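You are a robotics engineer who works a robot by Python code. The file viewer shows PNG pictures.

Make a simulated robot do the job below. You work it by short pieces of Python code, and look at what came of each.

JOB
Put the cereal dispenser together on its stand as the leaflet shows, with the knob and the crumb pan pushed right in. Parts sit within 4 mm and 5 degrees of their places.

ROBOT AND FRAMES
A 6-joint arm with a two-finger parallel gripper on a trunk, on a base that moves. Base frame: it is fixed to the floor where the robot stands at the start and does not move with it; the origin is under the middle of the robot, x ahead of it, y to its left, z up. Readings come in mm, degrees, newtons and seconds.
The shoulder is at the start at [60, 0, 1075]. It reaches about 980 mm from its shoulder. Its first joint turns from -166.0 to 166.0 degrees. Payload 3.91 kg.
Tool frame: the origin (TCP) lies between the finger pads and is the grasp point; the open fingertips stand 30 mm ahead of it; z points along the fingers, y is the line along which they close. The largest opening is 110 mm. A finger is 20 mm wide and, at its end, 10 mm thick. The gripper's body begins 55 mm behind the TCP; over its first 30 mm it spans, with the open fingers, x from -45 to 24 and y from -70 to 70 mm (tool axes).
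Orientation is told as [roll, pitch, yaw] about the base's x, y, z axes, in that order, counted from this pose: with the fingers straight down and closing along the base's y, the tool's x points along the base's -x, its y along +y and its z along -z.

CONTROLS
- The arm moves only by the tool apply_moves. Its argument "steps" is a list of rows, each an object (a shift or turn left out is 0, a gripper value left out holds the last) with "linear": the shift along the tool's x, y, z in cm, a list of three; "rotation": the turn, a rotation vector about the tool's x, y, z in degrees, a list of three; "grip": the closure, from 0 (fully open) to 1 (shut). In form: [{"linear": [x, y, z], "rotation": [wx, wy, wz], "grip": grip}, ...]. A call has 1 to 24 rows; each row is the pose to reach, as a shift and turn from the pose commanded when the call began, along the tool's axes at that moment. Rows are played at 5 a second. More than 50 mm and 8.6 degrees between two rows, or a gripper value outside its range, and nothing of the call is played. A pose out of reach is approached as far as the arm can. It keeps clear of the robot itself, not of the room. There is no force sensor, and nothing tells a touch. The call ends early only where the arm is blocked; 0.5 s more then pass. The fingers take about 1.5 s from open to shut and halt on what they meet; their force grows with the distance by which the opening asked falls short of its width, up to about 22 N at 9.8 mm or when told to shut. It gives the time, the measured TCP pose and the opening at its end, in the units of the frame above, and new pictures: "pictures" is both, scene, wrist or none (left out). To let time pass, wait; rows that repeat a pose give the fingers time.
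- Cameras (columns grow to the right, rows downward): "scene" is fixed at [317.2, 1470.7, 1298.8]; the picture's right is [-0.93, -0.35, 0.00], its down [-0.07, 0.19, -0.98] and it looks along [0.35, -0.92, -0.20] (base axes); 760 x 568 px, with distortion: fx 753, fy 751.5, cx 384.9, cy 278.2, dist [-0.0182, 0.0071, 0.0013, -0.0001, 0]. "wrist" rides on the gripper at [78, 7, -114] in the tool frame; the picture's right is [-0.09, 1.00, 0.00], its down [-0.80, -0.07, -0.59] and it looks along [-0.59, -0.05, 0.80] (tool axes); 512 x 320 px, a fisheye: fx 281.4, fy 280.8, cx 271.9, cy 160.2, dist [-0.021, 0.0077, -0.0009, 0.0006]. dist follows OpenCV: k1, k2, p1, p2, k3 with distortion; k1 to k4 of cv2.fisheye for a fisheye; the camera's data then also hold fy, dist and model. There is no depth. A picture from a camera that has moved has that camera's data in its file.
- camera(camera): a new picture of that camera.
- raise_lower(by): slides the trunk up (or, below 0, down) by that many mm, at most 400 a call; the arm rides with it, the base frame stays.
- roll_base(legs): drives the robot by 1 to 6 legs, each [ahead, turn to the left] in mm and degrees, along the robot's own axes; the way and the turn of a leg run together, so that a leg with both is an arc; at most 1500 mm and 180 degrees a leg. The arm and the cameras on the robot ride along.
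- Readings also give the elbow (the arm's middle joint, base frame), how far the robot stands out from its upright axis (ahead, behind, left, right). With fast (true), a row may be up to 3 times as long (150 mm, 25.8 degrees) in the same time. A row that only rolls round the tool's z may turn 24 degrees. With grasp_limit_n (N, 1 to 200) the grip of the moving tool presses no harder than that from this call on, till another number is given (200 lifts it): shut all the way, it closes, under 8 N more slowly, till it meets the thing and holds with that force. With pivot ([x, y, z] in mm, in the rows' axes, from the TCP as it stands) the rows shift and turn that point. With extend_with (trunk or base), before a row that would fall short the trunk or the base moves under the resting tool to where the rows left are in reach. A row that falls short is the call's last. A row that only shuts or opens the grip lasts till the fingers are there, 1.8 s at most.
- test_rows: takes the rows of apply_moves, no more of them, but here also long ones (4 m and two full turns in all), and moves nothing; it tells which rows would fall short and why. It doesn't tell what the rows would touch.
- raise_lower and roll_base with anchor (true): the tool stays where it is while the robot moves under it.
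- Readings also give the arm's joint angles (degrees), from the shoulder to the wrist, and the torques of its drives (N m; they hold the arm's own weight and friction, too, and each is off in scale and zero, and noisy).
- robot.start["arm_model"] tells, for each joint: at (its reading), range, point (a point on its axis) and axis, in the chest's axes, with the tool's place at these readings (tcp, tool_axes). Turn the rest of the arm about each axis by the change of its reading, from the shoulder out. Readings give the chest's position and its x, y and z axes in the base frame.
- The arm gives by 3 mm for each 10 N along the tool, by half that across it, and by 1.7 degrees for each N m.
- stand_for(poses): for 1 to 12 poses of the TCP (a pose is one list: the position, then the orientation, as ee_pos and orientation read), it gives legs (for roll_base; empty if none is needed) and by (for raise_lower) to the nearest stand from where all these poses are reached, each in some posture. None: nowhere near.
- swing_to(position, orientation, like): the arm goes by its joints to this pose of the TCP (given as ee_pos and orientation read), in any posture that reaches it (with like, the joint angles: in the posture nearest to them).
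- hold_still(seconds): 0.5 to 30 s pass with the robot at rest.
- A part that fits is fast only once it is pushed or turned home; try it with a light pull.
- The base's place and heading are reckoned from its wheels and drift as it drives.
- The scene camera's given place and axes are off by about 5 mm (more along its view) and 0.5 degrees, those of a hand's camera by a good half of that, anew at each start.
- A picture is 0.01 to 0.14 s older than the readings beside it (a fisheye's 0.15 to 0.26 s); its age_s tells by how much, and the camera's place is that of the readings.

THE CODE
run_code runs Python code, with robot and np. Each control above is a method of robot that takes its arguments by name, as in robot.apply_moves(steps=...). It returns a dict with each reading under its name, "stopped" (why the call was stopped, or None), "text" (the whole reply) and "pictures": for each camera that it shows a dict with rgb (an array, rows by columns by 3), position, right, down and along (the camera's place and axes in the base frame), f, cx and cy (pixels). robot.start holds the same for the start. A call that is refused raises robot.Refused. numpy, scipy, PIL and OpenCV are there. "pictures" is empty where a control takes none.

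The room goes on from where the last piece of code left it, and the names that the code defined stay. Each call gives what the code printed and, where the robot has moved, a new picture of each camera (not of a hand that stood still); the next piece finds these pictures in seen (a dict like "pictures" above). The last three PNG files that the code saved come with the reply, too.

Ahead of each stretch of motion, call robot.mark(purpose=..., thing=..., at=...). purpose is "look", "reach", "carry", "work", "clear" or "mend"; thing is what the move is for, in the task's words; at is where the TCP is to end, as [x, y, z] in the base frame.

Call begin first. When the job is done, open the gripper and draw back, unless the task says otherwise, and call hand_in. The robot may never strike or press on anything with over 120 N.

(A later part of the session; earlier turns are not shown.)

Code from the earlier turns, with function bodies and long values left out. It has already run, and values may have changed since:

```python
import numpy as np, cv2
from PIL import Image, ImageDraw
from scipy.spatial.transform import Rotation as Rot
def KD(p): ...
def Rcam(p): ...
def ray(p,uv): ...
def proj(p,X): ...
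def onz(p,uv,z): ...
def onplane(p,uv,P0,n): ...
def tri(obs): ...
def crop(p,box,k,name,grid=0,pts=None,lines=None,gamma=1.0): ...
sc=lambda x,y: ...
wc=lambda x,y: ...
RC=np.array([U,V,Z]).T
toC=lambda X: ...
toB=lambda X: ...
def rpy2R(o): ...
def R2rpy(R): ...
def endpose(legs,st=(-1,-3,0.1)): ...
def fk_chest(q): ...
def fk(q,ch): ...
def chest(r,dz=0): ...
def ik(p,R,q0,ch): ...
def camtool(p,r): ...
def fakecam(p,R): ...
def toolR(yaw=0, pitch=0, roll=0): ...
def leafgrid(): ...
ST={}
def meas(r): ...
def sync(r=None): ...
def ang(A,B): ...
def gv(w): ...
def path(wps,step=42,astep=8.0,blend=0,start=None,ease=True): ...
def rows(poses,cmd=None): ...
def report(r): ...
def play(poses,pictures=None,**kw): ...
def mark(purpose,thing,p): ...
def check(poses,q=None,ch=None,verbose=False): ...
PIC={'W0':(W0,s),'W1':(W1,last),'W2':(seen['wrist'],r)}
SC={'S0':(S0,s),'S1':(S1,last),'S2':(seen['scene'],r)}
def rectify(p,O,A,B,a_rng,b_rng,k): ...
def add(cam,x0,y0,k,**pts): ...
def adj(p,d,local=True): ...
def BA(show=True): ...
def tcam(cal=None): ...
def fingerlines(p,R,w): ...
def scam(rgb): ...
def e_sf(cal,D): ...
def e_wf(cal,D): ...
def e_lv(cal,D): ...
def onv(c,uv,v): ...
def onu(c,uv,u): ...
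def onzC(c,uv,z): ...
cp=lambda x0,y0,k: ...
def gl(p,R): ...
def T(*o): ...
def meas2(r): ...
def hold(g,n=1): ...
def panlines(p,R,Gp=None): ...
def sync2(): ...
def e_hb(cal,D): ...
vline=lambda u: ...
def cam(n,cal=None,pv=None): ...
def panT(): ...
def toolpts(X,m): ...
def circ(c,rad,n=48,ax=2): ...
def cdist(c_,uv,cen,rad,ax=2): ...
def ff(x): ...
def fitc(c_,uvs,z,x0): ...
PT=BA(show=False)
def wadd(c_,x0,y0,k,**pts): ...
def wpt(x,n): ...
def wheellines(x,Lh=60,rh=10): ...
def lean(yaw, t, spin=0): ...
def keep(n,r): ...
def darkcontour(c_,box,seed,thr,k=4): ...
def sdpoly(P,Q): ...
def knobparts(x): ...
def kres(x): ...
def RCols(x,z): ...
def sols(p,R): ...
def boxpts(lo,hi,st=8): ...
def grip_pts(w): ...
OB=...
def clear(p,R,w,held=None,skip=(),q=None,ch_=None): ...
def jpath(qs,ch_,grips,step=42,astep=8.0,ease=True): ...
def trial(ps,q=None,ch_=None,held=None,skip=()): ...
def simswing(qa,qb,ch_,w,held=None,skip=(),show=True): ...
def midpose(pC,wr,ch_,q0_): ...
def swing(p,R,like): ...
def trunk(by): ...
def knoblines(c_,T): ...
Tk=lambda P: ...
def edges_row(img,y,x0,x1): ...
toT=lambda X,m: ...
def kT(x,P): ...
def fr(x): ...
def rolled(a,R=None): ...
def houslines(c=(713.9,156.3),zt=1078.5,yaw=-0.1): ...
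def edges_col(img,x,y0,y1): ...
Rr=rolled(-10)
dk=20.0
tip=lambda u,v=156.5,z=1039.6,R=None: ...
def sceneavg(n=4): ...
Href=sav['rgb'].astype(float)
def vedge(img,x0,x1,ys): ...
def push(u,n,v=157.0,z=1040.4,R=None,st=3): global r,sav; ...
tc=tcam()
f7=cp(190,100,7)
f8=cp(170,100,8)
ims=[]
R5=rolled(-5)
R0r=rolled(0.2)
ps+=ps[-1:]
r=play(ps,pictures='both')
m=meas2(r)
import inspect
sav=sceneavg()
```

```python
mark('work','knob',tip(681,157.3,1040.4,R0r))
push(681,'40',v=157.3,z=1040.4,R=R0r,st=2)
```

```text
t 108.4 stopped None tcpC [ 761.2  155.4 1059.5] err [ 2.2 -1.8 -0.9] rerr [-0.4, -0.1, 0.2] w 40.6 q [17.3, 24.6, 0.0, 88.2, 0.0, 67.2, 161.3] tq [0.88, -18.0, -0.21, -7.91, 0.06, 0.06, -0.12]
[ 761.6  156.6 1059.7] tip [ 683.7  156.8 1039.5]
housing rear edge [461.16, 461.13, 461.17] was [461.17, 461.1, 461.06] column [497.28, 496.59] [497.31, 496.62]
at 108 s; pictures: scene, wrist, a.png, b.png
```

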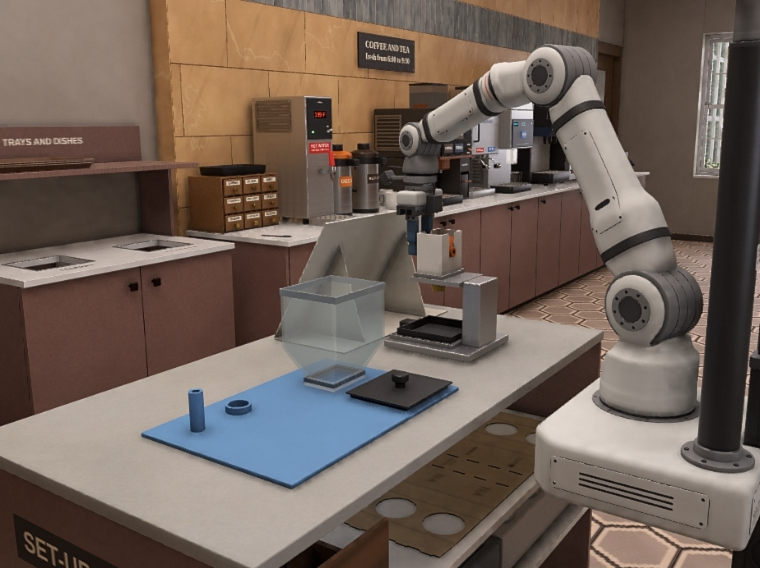

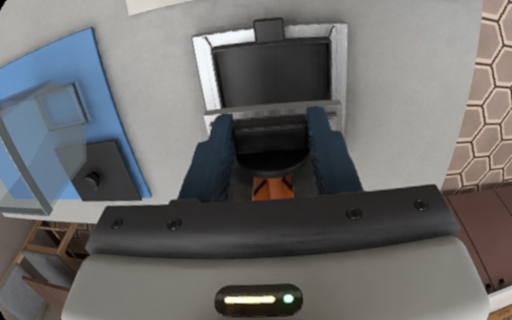

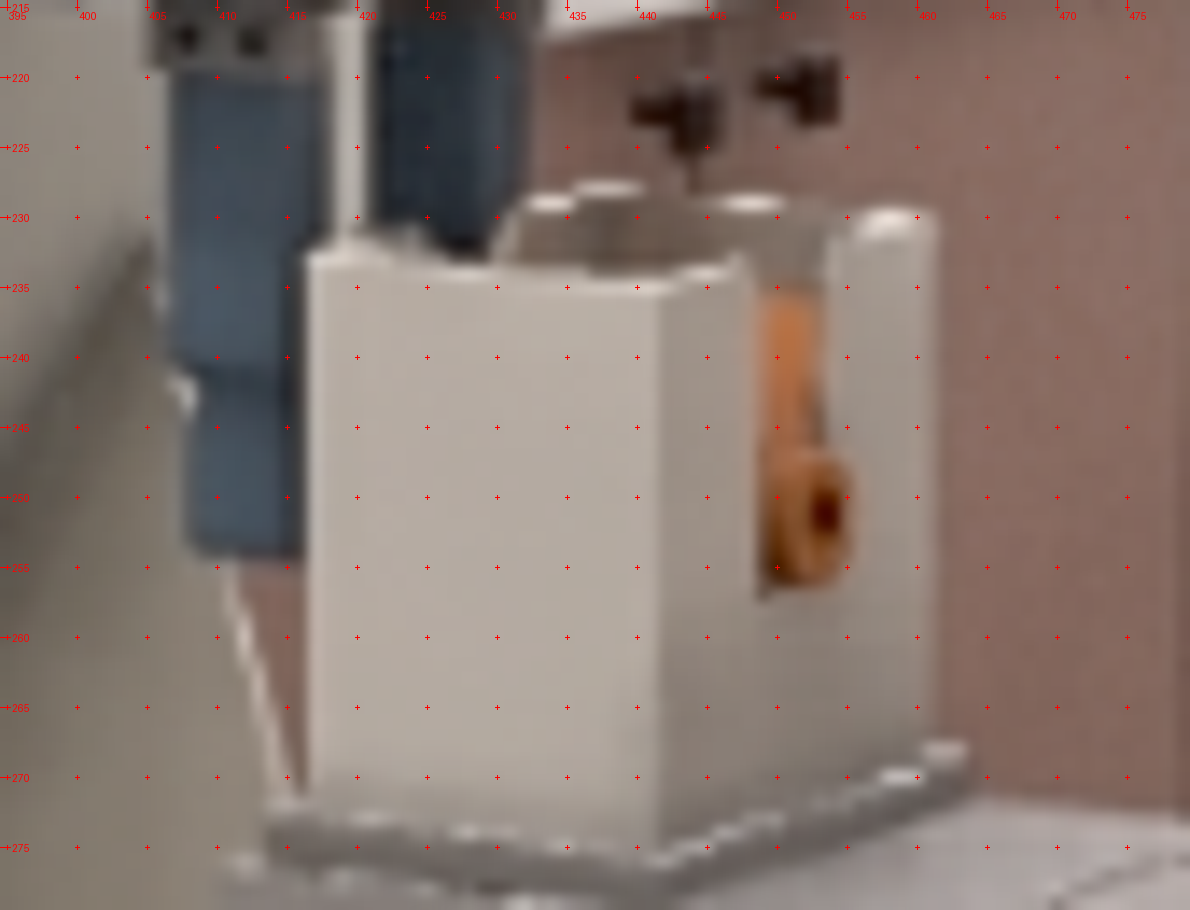

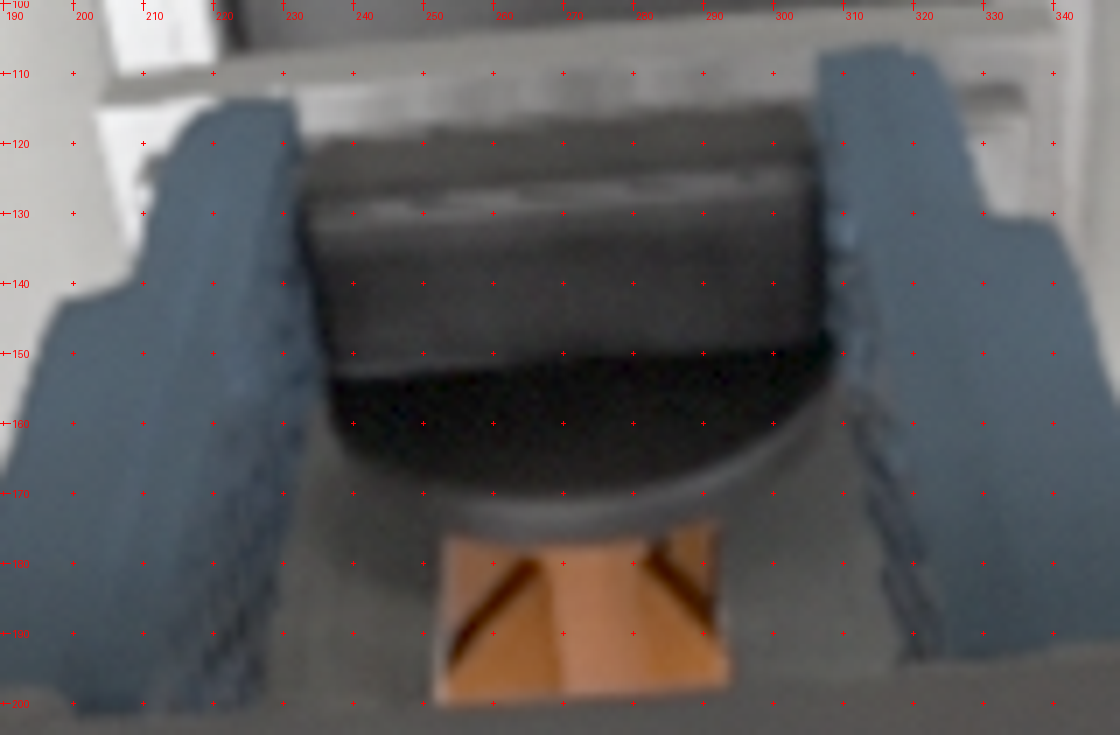

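```python
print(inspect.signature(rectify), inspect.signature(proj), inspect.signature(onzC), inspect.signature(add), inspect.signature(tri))
for n in ['W5','W6','W7','W8','W23','W40']:
    c=cam(n); print(n,toC(c['position']),proj(c,toB([737.5,482.3,855])), proj(c,toB([737.5,482.3,1021])))
sav=sceneavg()
crop(sav,(292,350,378,402),14,'a.png',gamma=0.9,grid=5)
crop(sav,(265,268,395,345),9,'b.png',gamma=0.9,grid=10)
```

```text
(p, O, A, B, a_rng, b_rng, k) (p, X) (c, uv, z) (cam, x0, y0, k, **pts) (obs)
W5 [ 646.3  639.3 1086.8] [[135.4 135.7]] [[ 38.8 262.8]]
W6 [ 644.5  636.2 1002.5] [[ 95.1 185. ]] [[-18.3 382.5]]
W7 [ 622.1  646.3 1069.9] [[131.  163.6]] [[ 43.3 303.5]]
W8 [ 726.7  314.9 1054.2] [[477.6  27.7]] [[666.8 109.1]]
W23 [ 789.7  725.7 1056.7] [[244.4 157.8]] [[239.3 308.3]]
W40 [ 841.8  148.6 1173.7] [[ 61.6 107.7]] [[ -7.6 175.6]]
at 108 s; pictures: a.png, b.png
```

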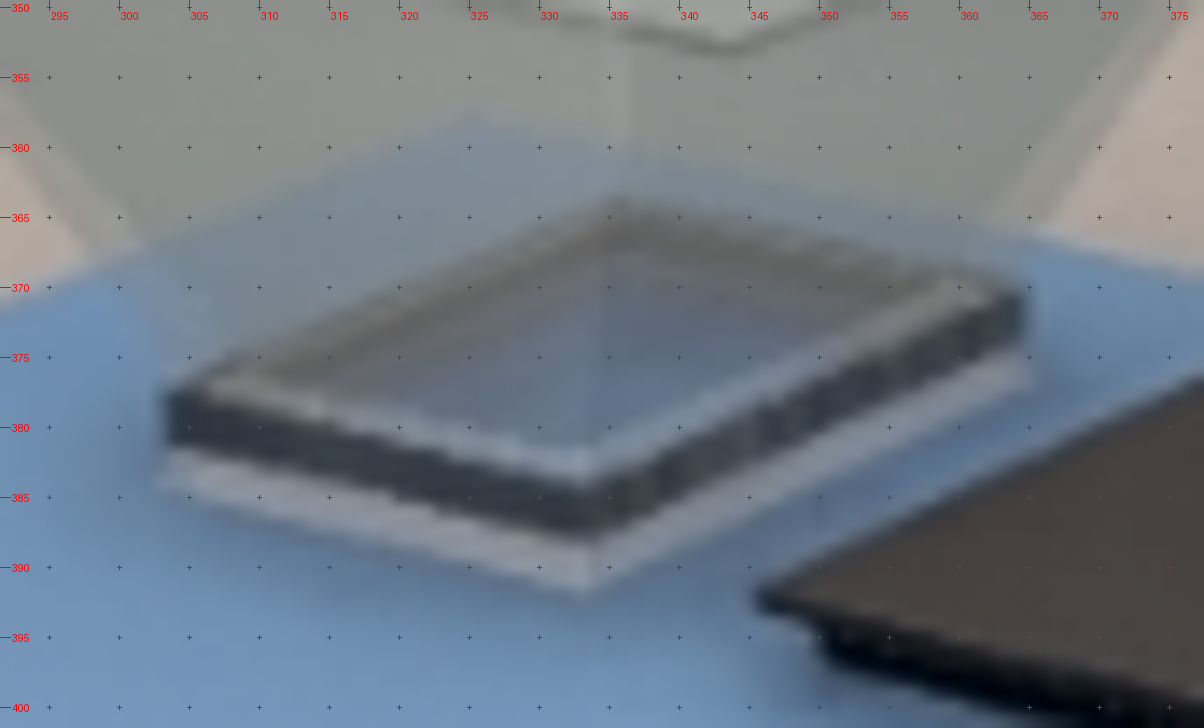

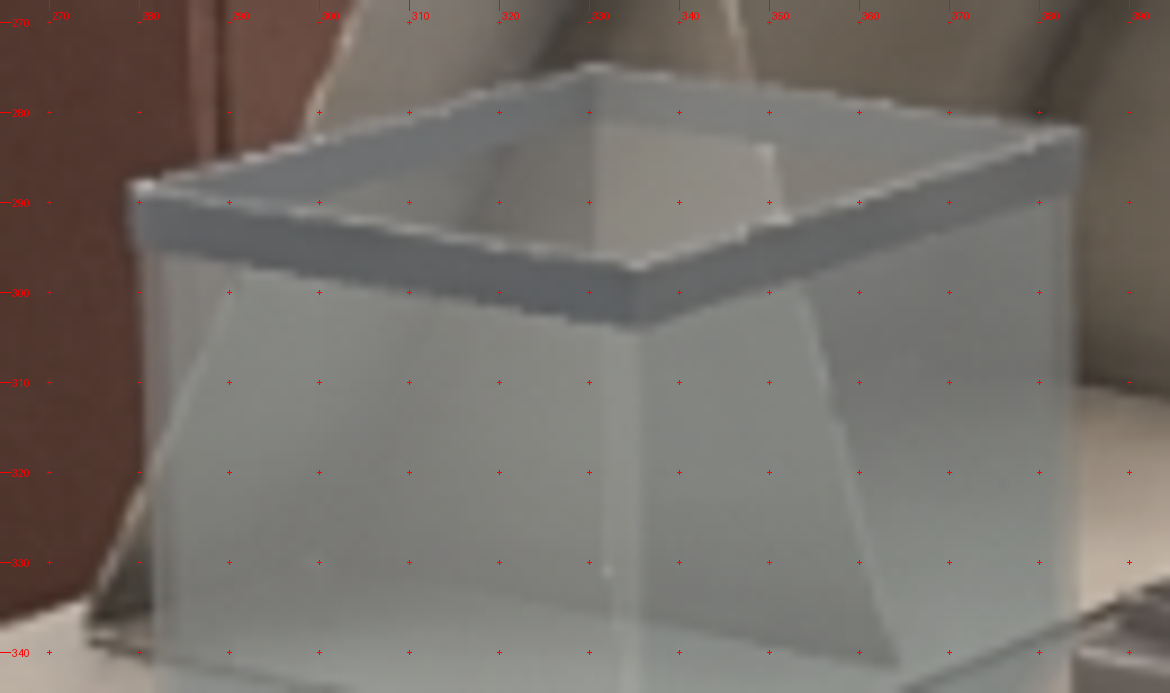

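```python
crop(cam('W23'),(184,112,304,202),10,'a.png',gamma=0.8,grid=10)
crop(cam('W6'),(30,130,170,240),8,'b.png',gamma=0.8,grid=10)
crop(cam('W7'),(70,115,190,215),10,'c.png',gamma=0.8,grid=10)
```

```text
at 108 s; pictures: a.png, b.png, c.png
```

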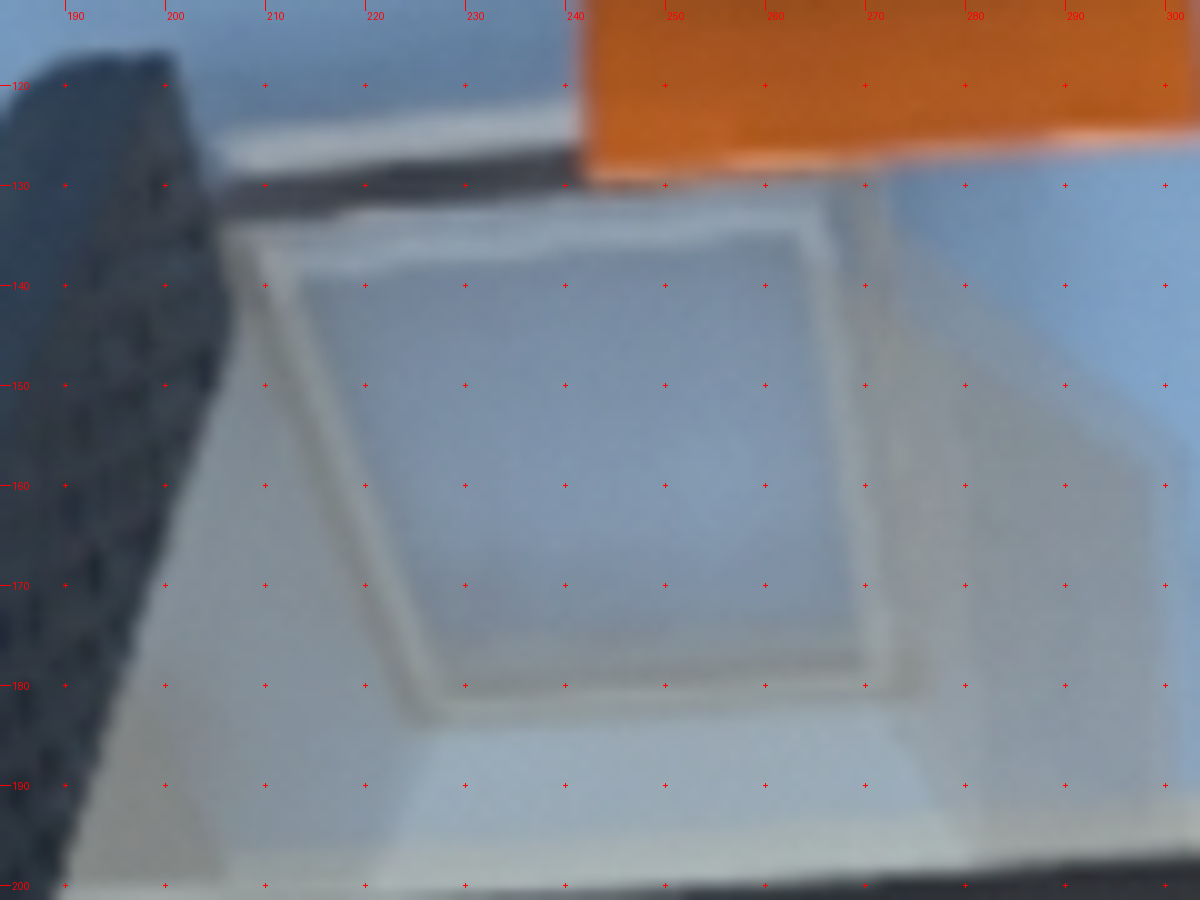

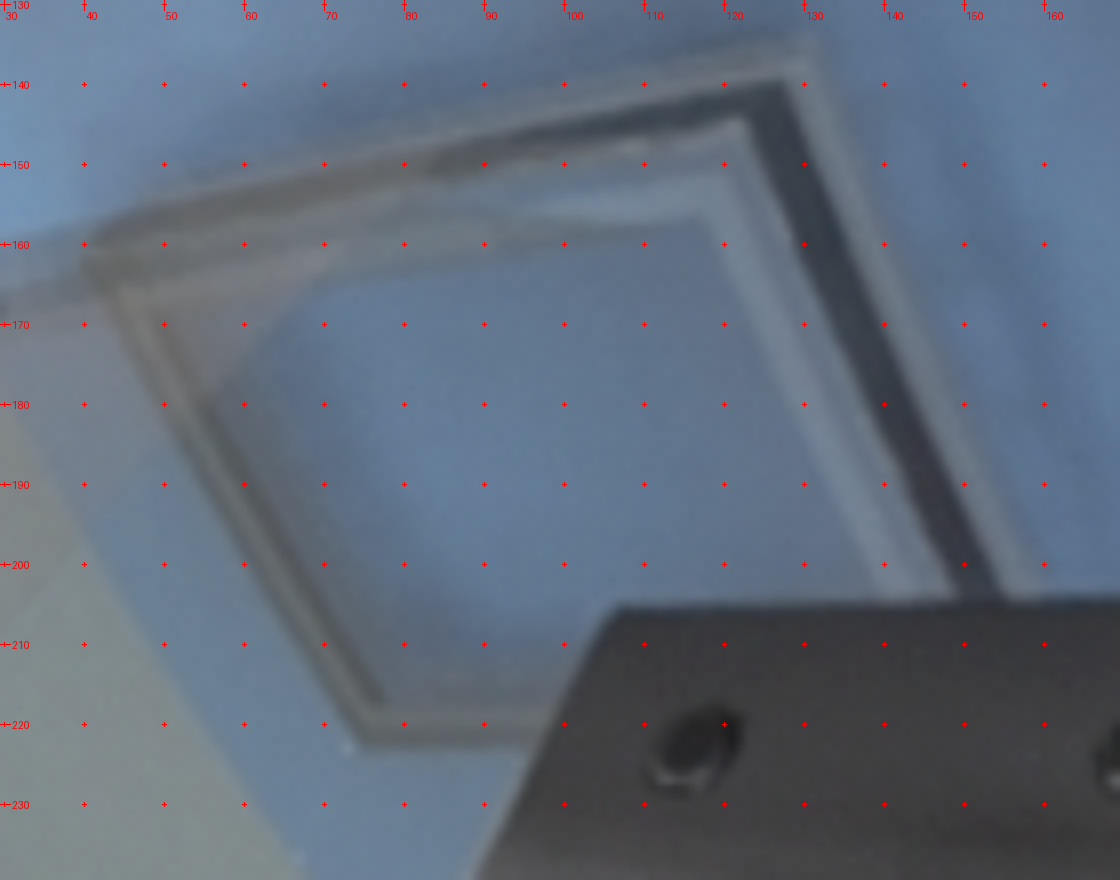

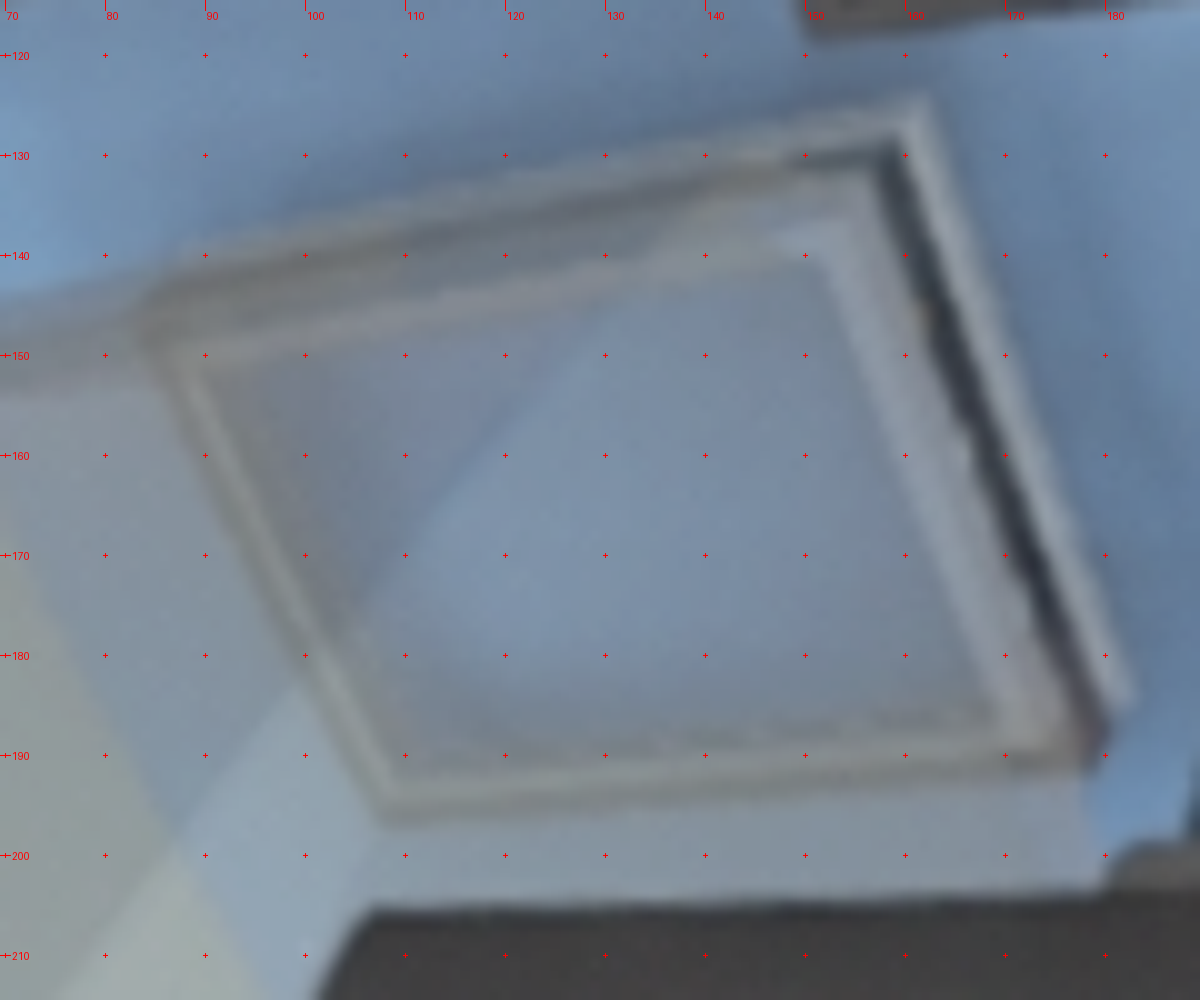

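```python
S=scam(sav['rgb'])
cs=cp(292,350,14); c6=cp(30,130,8); c7=cp(70,115,10); c23=cp(184,112,10)
print(cs(100,100))
# near-left corner (u min, v max): flange top, flange bottom, skirt bottom
for nm,obs in [('nl top',[(S,cs(587,480)),(cam('W6'),c6(745,118)),(cam('W7'),c7(868,172))]),
               ('nl mid',[(S,cs(587,545)),(cam('W6'),c6(786,80)),(cam('W7'),c7(900,136))]),
               ('nl bot',[(S,cs(587,602)),(cam('W6'),c6(815,40)),(cam('W7'),c7(927,95))]),
               ('fl top',[(S,cs(164,392)),(cam('W6'),c6(80,255)),(cam('W7'),c7(130,320)),(cam('W23'),c23(215,228))]),
               ('nr top',[(S,cs(1026,290)),(cam('W7'),c7(1095,770)),(cam('W23'),c23(930,698))]),
               ('fr top',[(S,cs(622,198)),(cam('W6'),c6(362,752)),(cam('W7'),c7(380,826)),(cam('W23'),c23(408,725))])]:
    t=tri(obs); print(nm,t if not isinstance(t,tuple) else (toC(t[0]),t[1:]), toC(t) if not isinstance(t,tuple) else '')
```

```text
(298.64285714285717, 356.64285714285717)
nl top (array([705.6, 528.9, 861.7]), ([0.2, 1.1, 1.0],)) 
nl mid (array([706.3, 528.3, 853.1]), ([0.2, 0.9, 0.8],)) 
nl bot (array([705.9, 528.3, 846. ]), ([0.4, 0.5, 0.8],)) 
fl top (array([702.2, 536.6, 902.2]), ([53.6, 32.6, 48.8, 28.7],)) 
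nr top (array([746.5, 484.2, 871.3]), ([61.1, 51.5, 31.1],)) 
fr top (array([729.1, 493.1, 899.6]), ([15.0, 6.6, 15.7, 8.8],))
at 108 s; pictures: none, as the robot has not moved
```

```python
for nm,c,f,P in [('S',S,cs,[(587,480),(164,392),(1026,290),(622,198)]),('W6',cam('W6'),c6,[(745,118),(80,255),(362,752)]),('W7',cam('W7'),c7,[(868,172),(130,320),(1095,770),(380,826)]),('W23',cam('W23'),c23,[(215,228),(930,698),(408,725)])]:
    print(nm,[np.round(onzC(c,f(*p),861.5),1).tolist() for p in P])
print('inner W6',[np.round(onzC(cam('W6'),c6(*p),861.5),1).tolist() for p in [(700,218),(388,700)]])
print('inner W7',[np.round(onzC(cam('W7'),c7(*p),861.5),1).tolist() for p in [(815,262),(412,762),(992,720),(205,365)]])
def boxl(cu,cv,du,dv,z,yaw=0):
    a=np.radians(yaw); c,s=np.cos(a),np.sin(a)
    P=[toB([cu+c*x-s*y,cv+s*x+c*y,z]) for x,y in [(-du/2,-dv/2),(du/2,-dv/2),(du/2,dv/2),(-du/2,dv/2),(-du/2,-dv/2)]]
    return [(P[i],P[i+1]) for i in range(4)]
print(houslines()[:2])
```

```text
S [[706.4, 527.9, 861.5], [770.6, 531.2, 861.5], [703.5, 439.7, 861.5], [770.2, 438.0, 861.5]]
W6 [[705.3, 530.1, 861.5], [705.3, 438.2, 861.5], [771.8, 436.9, 861.5]]
W7 [[705.9, 527.7, 861.5], [706.0, 434.5, 861.5], [772.4, 527.7, 861.5], [771.8, 434.5, 861.5]]
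W23 [[706.0, 532.5, 861.5], [770.2, 439.9, 861.5], [704.7, 442.0, 861.5]]
inner W6 [[713.4, 521.5, 861.5], [764.1, 447.3, 861.5]]
inner W7 [[713.6, 519.2, 861.5], [763.6, 444.2, 861.5], [765.2, 518.8, 861.5], [712.6, 442.2, 861.5]]
[array([[ 748.7,  -63.4, 1078.5],
       [ 692.8,  -49.7, 1078.5],
       [ 712.6,   31.5, 1078.5],
       [ 768.5,   17.8, 1078.5]]), array([[ 768.5,   17.8, 1078.5],
       [ 762.3,   -7.7, 1078.5],
       [ 761.2,  -12.2, 1073.5],
       [ 761.2,  -12.2, 1029.2],
       [ 756. ,  -33.4, 1029.2],
       [ 756. ,  -33.4, 1073.5],
       [ 754.9,  -37.8, 1078.5],
       [ 748.7,  -63.4, 1078.5],
       [ 748.7,  -63.4,  995.5],
       [ 768.5,   17.8,  995.5],
       [ 768.5,   17.8, 1078.5]])]
at 108 s; pictures: none, as the robot has not moved
```

```python
rl=ST['last']; q_now=np.array(rl['joint angles']); ch=chest(rl)
print([ (j['range']) for j in robot.start['arm_model']['joints']] if 'joints' in robot.start['arm_model'] else robot.start['arm_model'])
R90=toolR(-90)
for dz in [0,80,160]:
    c2=(ch[0]+[0,0,dz],)+tuple(ch[1:])
    q=q_now.copy(); out=[]
    for nm,P in [('hgrip',[679.5,482.7,1007]),('hhover',[656,156.3,1275]),('hplace',[656,156.3,1233]),('lgrip',[608.7,470.4,893]),('lhover',[714,156.3,1330]),('lplace',[714,156.3,1282])]:
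        q[6]=90
        q,e=ik(toB(P),R90,q,c2); print(dz,nm,q,round(e,1))
```

```text
{'at': [-13.95, -5.53, 0.0, 102.78, 0.0, 82.74, 13.95], 'range': [[-164.0, 164.0], [-84.0, 118.0], [0.0, 0.0], [2.0, 147.0], [-164.0, 164.0], [-115.0, 115.0], [-172.0, 172.0]], 'point': [[60.0, 0.0, -159.8], [60.0, 0.0, 0.2], [48.7, -2.8, 119.6], [59.1, -0.3, 401.9], [177.7, 29.2, 424.5], [419.9, 89.4, 392.7], [419.9, 89.4, 322.7]], 'axis': [[0.0, 0.0, -1.0], [-0.2411, 0.9705, 0.0], [0.0, 0.0, 0.0], [-0.2411, 0.9705, 0.0], [0.9627, 0.2392, -0.1263], [-0.2411, 0.9705, 0.0], [0.0001, 0.0, -1.0]], 'slides': [False, False, False, False, False, False, False], 'tcp': [419.9, 89.4, 187.7], 'tool_axes': [[-1.0, 0.0, -0.0001], [0.0, 1.0, 0.0], [0.0001, 0.0, -1.0]]}
0 hgrip [-19.6  16.1   0.  109.9   0.   54.  108.2] 0.0
0 hhover [21.6  7.9  0.  78.1  0.  94.  66.9] 0.0
0 hplace [21.6  7.2  0.  85.5  0.  87.3 66.9] 0.0
0 lgrip [-21.1  19.3   0.  128.3   0.   32.4 109.7] 0.0
0 lhover [ 19.1  19.7   0.   53.    0.  107.3  69.4] 0.0
0 lplace [19.1 16.8  0.  65.1  0.  98.1 69.4] 0.0
80 hgrip [-19.6  23.    0.  114.5   0.   42.6 108.2] 0.0
80 hhover [21.6  7.2  0.  91.4  0.  81.5 66.9] 0.0
80 hplace [21.6  7.8  0.  97.1  0.  75.1 66.9] 0.0
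80 lgrip [-21.1  30.2   0.  129.4   0.   20.3 109.7] 0.0
80 lhover [19.1 15.7  0.  71.6  0.  92.7 69.4] 0.0
80 lplace [19.1 15.1  0.  79.9  0.  85.  69.4] 0.0
160 hgrip [-19.6  31.6   0.  116.6   0.   31.8 108.2] 0.0
160 hhover [ 21.6   8.9   0.  101.7   0.   69.4  66.9] 0.0
160 hplace [ 21.6  10.7   0.  106.1   0.   63.2  66.9] 0.0
160 lgrip [-21.1  42.3   0.  127.8   0.    9.9 109.7] 0.0
160 lhover [19.1 15.3  0.  84.6  0.  80.1 69.4] 0.0
160 lplace [19.1 16.2  0.  90.8  0.  73.  69.4] 0.0
at 108 s; pictures: none, as the robot has not moved
```

```python
sync2()
p0=ST['cmd'][0]; R=R0r
pe=toB([764,160,1138])
mark('clear','knob',pe)
ps=[(p0,R,gv(58))]+path([(p0+toB([2,0,40])-toB([0,0,0]),R,gv(58)),(pe,R,gv(58))],step=30,blend=10,start=(p0,R,gv(58)))
for p,R_,g in ps: print(toC(p),round(g,2))
trial(ps,skip=('knob',))
```

```text
sync [ 761.6  156.6 1059.7] d [ 2.6 -0.7 -0.7] rerr [-0.3, -0.17, 0.15]
Traceback (most recent call last):
  File "code88", line 5, in <module>
    ps=[(p0,R,gv(58))]+path([(p0+toB([2,0,40])-toB([0,0,0]),R,gv(58)),(pe,R,gv(58))],step=30,blend=10,start=(p0,R,gv(58)))
                       ~~~~^^^^^^^^^^^^^^^^^^^^^^^^^^^^^^^^^^^^^^^^^^^^^^^^^^^^^^^^^^^^^^^^^^^^^^^^^^^^^^^^^^^^^^^^^^^^^^^
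ValueError: too many values to unpack (expected 2)
at 108 s; pictures: none, as the robot has not moved
```

```python
def fixg(ps,g): return [(p,R_,g) for p,R_,_ in ps]
ps=[(p0,R,gv(58))]+fixg(path([(pe,R,gv(58))],step=28),gv(58))
for p,R_,g in ps: print(toC(p),round(g,2))
trial(ps,skip=('knob',))
r=play(ps,pictures='both'); keep('41',r)
sav=sceneavg()
crop(sav,(395,205,495,285),10,'a.png',gamma=0.7,grid=10)
crop(cam('W41'),(190,80,350,205),7,'b.png',gamma=0.6,grid=10)
print('housing rear edge',vedge(sav['rgb'],458,466,[234,245,262]).tolist())
```

```text
[ 761.6  156.6 1059.7] 0.47
[ 762.   157.1 1072.7] 0.47
[ 762.8  158.3 1098.8] 0.47
[ 763.6  159.4 1124.9] 0.47
[ 764.  160. 1138.] 0.47
rows 5 jump 3.8 err 0.0 min j6 67 max j7 162 clear ('housing', 7.5) end [ 17.   22.6   0.   78.9   0.2  78.5 161.7]
t 110.2 stopped None tcpC [ 762.4  160.1 1139.2] err [-1.6  0.1  1.2] rerr [0.1, 0.2, 0.1] w 58.0 q [17.0, 22.4, 0.0, 79.1, 0.3, 78.7, 161.5] tq [0.5, -18.27, -0.38, -7.96, 0.11, 0.08, -0.12]
housing rear edge [460.74, 461.11, 461.12]
at 110 s; pictures: scene, wrist, a.png, b.png
```

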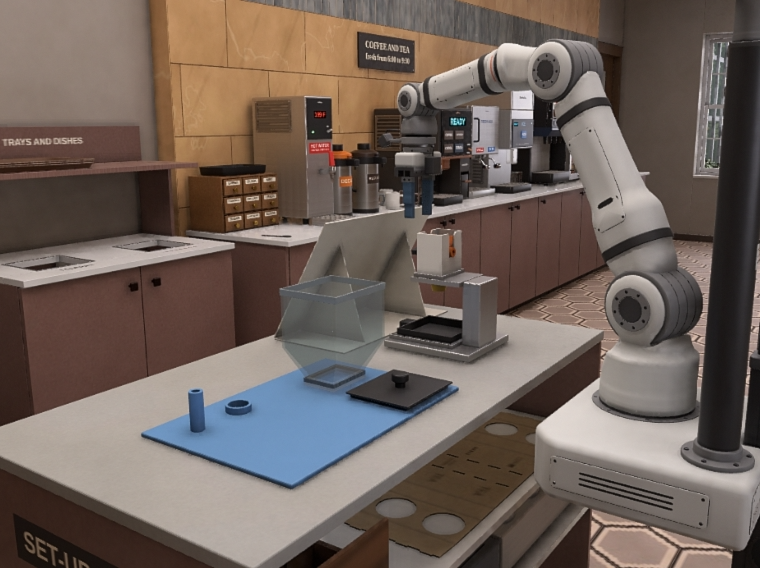

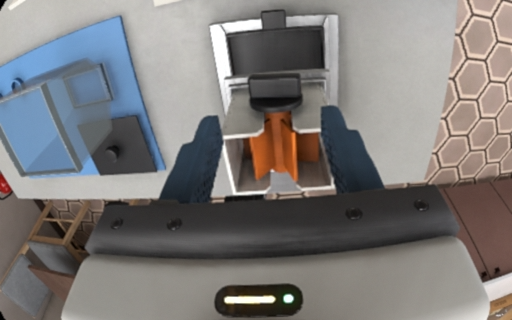

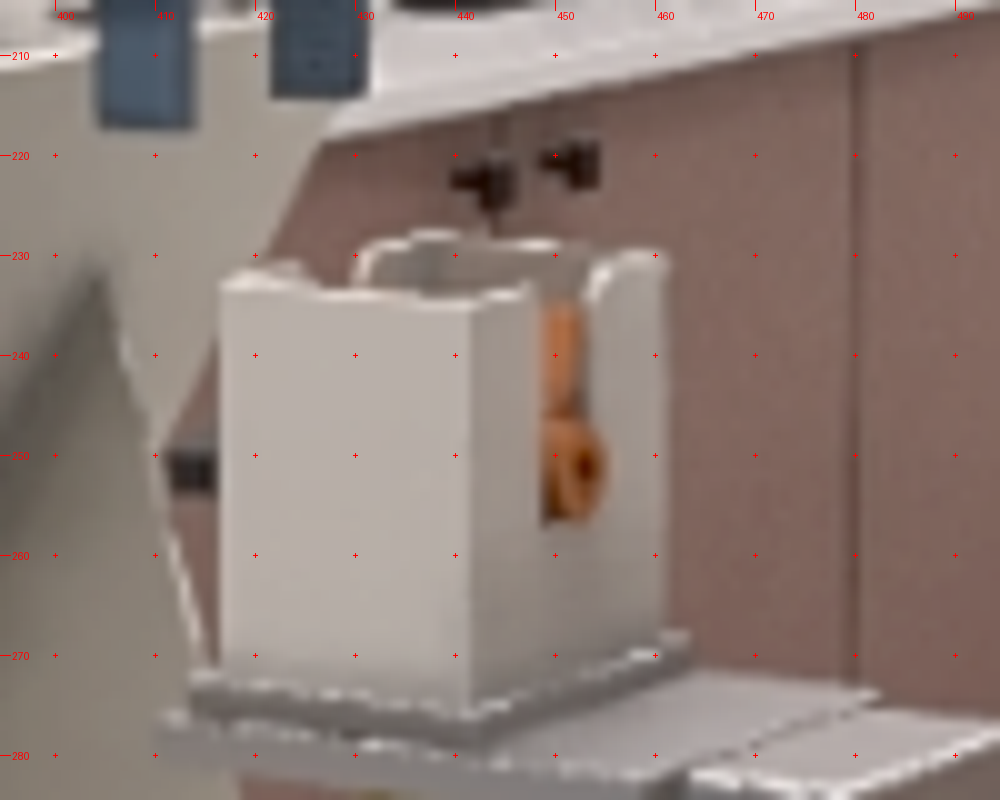

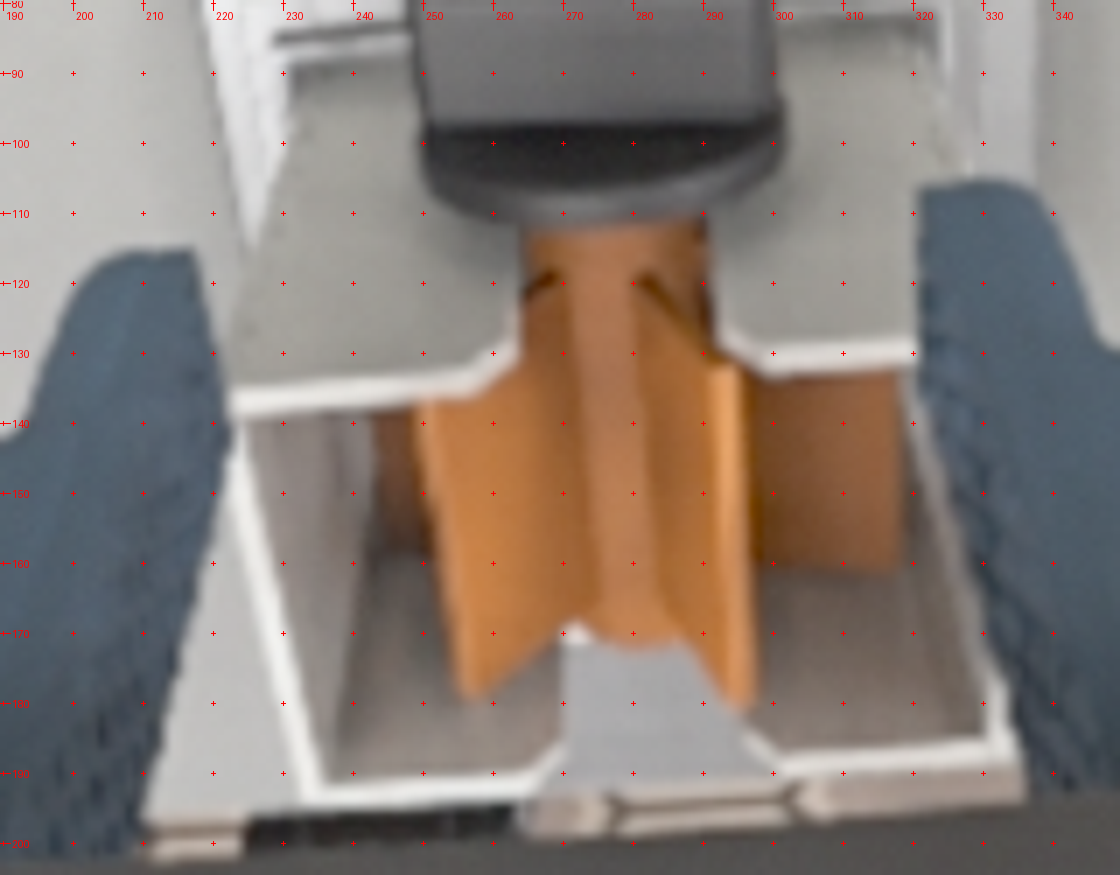

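```python
c=cam('W41'); f=cp(190,80,7)
for nm,p in [('rear-left outer',(306,805)),('rear right outer',(1020,757)),('front left outer',(224,397)),('front edge r',(900,341)),('rear edge l',(520,795)),('rear edge r',(800,778))]:
    print(nm,onzC(c,f(*p),1078.7))
crop(c,(200,55,350,205),7,'a.png',gamma=0.6,lines=houslines())
crop(c,(230,55,320,130),12,'b.png',gamma=0.5,grid=10)
```

```text
rear-left outer [ 681.   201.  1078.7]
rear right outer [ 680.9  113.6 1078.7]
front left outer [ 740.   199.3 1078.7]
front edge r [ 740.4  128.8 1078.7]
rear edge l [ 680.6  174.6 1078.7]
rear edge r [ 680.2  140.6 1078.7]
at 110 s; pictures: a.png, b.png
```

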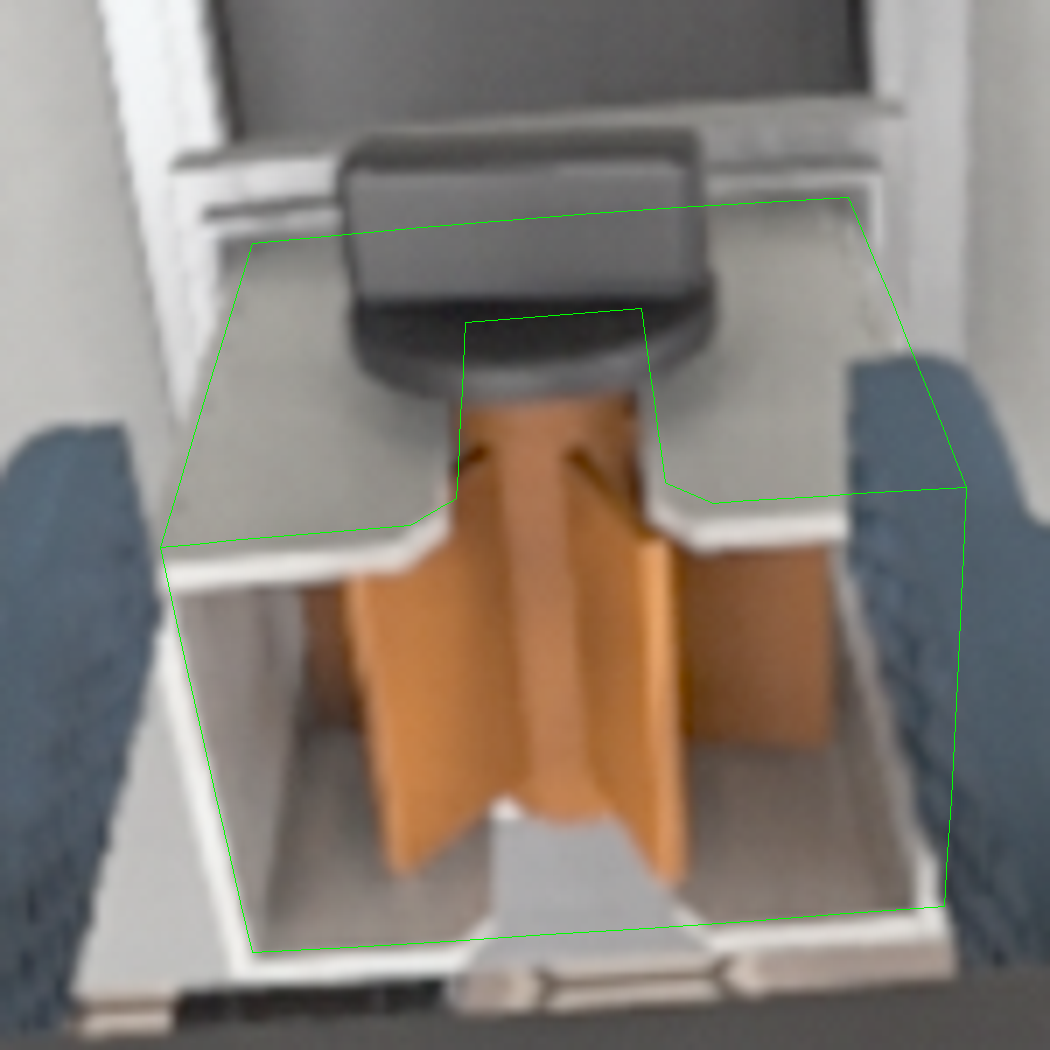

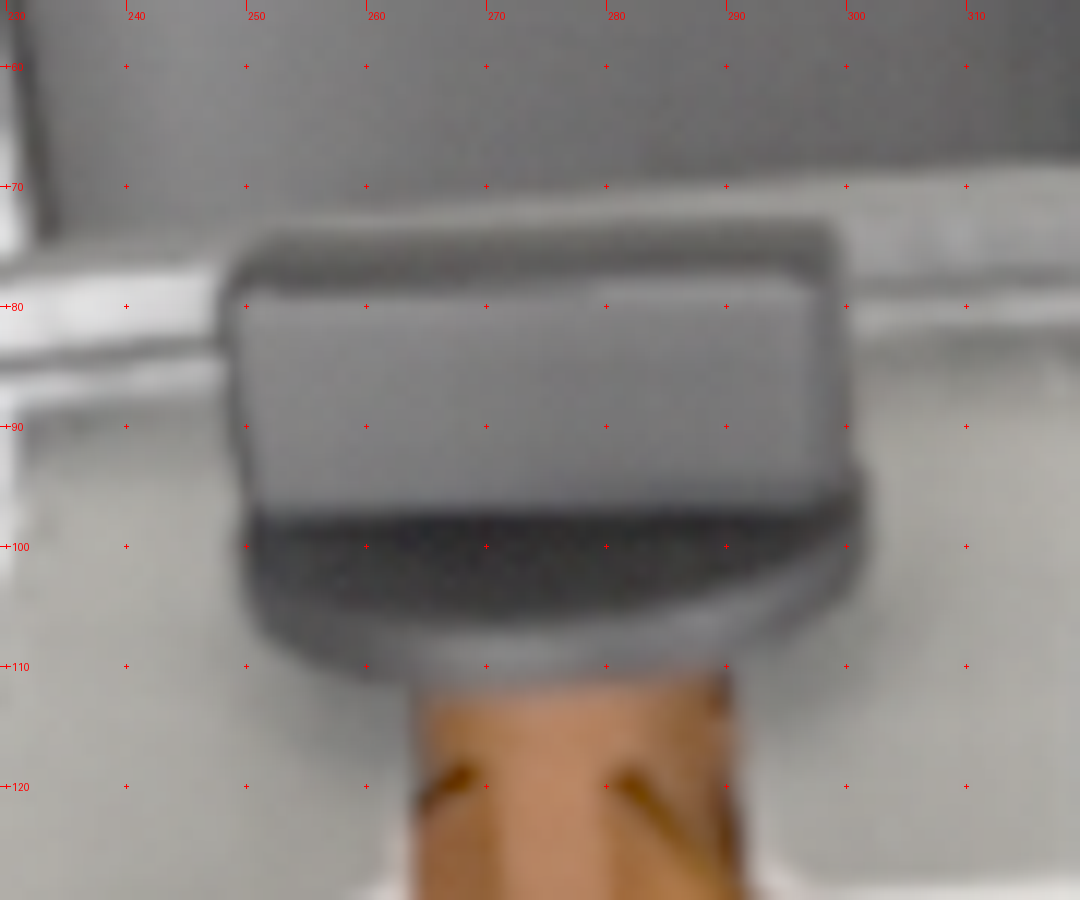

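```python
f=cp(190,80,7); g_=cp(230,55,12)
L=onu(c,f(472,697),690); Rr_=onu(c,f(737,708),690); print(L,Rr_)
def slope(a,b): 
    a=np.array(a);b=np.array(b); return np.degrees(np.arctan2(a[2]-b[2],a[1]-b[1]))
print('wheel tips slope',slope(L,Rr_))
a=onu(c,f(320,805),685.2); b=onu(c,f(1000,760),685.2); print('housing rear',a,b,slope(a,b))
a=onu(c,f(240,397),742.7); b=onu(c,f(900,341),742.7); print('housing front',a,b,slope(a,b))
a=onu(c,g_(270,517),756); b=onu(c,g_(800,506),756); print('bar root',a,b,slope(a,b))
a=onu(c,g_(270,292),771); b=onu(c,g_(790,275),771); print('bar front',a,b,slope(a,b))
c40=cam('W40'); h=cp(190,100,7)
a=onu(c40,h(345,378),756); b=onu(c40,h(815,345),756); print('bar root held',a,b,slope(a,b))
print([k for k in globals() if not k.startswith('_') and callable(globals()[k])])
```

```text
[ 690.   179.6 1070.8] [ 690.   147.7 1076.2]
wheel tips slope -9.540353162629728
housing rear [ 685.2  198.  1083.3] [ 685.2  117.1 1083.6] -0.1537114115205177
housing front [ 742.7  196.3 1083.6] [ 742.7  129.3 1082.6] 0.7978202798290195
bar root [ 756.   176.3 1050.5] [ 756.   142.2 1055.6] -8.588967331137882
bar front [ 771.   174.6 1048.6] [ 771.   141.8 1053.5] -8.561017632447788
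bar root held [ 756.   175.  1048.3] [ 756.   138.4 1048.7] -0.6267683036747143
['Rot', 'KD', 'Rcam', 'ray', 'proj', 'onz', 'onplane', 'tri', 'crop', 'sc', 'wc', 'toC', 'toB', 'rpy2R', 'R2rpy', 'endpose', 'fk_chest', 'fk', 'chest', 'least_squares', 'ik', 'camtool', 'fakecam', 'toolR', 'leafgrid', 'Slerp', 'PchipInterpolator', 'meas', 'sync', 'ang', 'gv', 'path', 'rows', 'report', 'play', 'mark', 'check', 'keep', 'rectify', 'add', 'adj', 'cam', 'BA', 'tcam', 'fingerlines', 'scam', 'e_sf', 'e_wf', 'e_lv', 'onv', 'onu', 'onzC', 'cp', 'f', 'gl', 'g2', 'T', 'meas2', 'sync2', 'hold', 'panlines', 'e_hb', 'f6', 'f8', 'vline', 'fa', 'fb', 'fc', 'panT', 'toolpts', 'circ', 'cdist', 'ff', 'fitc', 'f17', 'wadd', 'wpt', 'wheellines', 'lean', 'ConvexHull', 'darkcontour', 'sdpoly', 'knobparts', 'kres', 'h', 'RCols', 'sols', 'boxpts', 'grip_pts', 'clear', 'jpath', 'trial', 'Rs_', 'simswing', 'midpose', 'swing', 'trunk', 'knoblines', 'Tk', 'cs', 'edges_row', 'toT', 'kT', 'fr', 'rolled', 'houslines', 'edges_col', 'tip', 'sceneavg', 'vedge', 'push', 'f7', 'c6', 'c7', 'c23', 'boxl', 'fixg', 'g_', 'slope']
at 110 s; pictures: none, as the robot has not moved
```

```python
print(np.degrees(Rot.from_matrix(Rr@R0r.T).as_rotvec())@RC)
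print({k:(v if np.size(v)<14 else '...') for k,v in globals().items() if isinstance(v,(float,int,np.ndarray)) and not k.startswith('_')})
```

```text
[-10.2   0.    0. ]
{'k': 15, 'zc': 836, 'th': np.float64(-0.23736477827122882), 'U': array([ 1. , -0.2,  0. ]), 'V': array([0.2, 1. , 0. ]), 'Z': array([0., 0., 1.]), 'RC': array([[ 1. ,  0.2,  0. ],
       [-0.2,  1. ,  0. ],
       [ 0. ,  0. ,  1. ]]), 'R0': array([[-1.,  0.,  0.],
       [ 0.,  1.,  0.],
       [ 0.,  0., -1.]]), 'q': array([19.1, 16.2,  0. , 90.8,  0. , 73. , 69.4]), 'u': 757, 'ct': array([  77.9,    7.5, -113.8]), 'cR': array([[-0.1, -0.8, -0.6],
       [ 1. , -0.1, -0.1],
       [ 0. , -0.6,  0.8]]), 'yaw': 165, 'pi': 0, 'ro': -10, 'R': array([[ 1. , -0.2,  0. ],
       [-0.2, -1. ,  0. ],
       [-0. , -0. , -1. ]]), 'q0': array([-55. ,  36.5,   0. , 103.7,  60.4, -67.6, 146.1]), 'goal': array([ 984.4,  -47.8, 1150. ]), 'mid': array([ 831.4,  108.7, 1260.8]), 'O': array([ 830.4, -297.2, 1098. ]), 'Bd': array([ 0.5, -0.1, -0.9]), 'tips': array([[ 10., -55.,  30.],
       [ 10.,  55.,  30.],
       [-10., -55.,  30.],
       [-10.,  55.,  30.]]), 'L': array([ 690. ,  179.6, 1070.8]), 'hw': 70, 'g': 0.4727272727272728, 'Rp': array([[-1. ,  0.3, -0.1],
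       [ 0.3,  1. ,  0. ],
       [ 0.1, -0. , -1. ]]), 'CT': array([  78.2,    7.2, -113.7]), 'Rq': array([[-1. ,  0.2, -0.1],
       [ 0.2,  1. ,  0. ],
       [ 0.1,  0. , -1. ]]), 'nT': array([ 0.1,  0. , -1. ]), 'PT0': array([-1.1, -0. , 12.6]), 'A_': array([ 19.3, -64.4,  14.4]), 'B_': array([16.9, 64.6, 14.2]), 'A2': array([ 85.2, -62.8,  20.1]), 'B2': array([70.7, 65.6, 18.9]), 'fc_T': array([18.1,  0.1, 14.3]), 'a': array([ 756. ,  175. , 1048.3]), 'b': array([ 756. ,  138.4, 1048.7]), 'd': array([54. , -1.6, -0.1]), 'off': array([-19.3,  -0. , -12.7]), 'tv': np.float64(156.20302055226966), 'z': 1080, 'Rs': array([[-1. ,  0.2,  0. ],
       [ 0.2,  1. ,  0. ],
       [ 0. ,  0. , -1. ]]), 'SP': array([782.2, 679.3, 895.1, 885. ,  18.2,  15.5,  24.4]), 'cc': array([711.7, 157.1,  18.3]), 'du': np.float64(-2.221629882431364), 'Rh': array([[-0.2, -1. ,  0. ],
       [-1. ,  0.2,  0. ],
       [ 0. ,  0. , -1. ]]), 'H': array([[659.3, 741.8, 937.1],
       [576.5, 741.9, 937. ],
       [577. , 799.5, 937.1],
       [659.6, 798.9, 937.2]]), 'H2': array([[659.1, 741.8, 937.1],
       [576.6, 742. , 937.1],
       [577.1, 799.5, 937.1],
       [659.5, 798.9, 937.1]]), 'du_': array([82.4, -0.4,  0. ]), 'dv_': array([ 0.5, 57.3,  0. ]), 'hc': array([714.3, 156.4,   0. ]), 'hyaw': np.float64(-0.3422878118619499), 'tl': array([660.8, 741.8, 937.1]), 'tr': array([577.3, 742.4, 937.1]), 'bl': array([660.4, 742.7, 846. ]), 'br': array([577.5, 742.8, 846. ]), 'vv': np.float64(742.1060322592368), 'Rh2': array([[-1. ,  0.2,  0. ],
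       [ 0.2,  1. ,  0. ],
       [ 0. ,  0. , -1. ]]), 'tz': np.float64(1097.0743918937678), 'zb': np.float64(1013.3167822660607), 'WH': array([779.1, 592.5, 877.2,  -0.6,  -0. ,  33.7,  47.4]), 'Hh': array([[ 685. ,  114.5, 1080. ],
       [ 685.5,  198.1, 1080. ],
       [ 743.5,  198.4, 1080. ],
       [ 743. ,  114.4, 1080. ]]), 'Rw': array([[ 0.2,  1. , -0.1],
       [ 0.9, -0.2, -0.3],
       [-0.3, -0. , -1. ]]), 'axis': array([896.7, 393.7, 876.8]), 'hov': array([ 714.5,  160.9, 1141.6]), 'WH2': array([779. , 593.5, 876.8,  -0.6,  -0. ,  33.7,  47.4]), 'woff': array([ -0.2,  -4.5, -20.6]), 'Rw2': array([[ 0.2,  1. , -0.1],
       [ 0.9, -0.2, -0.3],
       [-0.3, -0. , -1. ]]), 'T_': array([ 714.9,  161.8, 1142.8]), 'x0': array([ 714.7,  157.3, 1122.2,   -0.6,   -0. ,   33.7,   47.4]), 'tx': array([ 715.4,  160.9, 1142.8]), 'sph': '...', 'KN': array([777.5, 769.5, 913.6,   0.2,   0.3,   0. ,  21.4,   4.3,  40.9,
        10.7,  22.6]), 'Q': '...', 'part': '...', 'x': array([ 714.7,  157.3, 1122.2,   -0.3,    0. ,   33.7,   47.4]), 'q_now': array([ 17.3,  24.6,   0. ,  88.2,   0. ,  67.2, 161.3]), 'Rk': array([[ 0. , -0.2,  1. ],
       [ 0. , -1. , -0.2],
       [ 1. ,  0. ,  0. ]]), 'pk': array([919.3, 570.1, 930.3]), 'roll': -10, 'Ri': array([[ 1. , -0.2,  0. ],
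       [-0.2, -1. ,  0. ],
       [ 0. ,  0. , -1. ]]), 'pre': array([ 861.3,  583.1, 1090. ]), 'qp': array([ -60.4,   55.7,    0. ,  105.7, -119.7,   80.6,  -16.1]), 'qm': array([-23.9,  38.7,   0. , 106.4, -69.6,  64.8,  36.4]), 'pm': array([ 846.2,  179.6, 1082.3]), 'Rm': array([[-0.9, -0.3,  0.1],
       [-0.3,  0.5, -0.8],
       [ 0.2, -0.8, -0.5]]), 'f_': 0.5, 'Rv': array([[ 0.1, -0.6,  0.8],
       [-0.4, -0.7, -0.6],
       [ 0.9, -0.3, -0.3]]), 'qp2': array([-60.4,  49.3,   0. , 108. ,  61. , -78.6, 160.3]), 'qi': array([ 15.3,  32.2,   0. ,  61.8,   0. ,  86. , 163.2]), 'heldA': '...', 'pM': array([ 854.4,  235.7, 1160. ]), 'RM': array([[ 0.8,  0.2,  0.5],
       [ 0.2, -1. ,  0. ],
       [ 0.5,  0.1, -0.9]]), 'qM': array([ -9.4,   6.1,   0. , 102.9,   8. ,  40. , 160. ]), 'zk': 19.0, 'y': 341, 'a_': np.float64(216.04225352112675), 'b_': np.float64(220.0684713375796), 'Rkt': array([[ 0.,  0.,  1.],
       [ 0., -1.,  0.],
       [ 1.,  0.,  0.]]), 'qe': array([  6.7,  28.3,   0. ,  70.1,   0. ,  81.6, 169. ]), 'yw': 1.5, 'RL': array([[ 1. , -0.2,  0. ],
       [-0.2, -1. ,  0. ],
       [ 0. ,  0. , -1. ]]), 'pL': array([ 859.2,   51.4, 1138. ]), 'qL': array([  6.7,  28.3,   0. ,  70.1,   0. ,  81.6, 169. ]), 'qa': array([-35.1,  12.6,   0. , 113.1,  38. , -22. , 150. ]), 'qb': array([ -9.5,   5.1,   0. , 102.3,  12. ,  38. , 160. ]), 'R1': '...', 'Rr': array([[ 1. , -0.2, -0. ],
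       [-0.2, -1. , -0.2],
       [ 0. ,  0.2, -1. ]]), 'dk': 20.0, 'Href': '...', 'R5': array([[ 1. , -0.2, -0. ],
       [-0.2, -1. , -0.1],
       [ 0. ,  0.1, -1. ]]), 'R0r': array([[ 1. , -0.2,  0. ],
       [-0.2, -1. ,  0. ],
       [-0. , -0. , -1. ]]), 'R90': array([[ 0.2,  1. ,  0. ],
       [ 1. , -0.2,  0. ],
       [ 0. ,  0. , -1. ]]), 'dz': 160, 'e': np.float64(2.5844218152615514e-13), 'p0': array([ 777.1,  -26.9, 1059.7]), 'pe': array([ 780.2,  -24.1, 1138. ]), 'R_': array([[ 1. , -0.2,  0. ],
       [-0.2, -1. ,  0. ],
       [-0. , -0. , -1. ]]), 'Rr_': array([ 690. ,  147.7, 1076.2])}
at 110 s; pictures: none, as the robot has not moved
```

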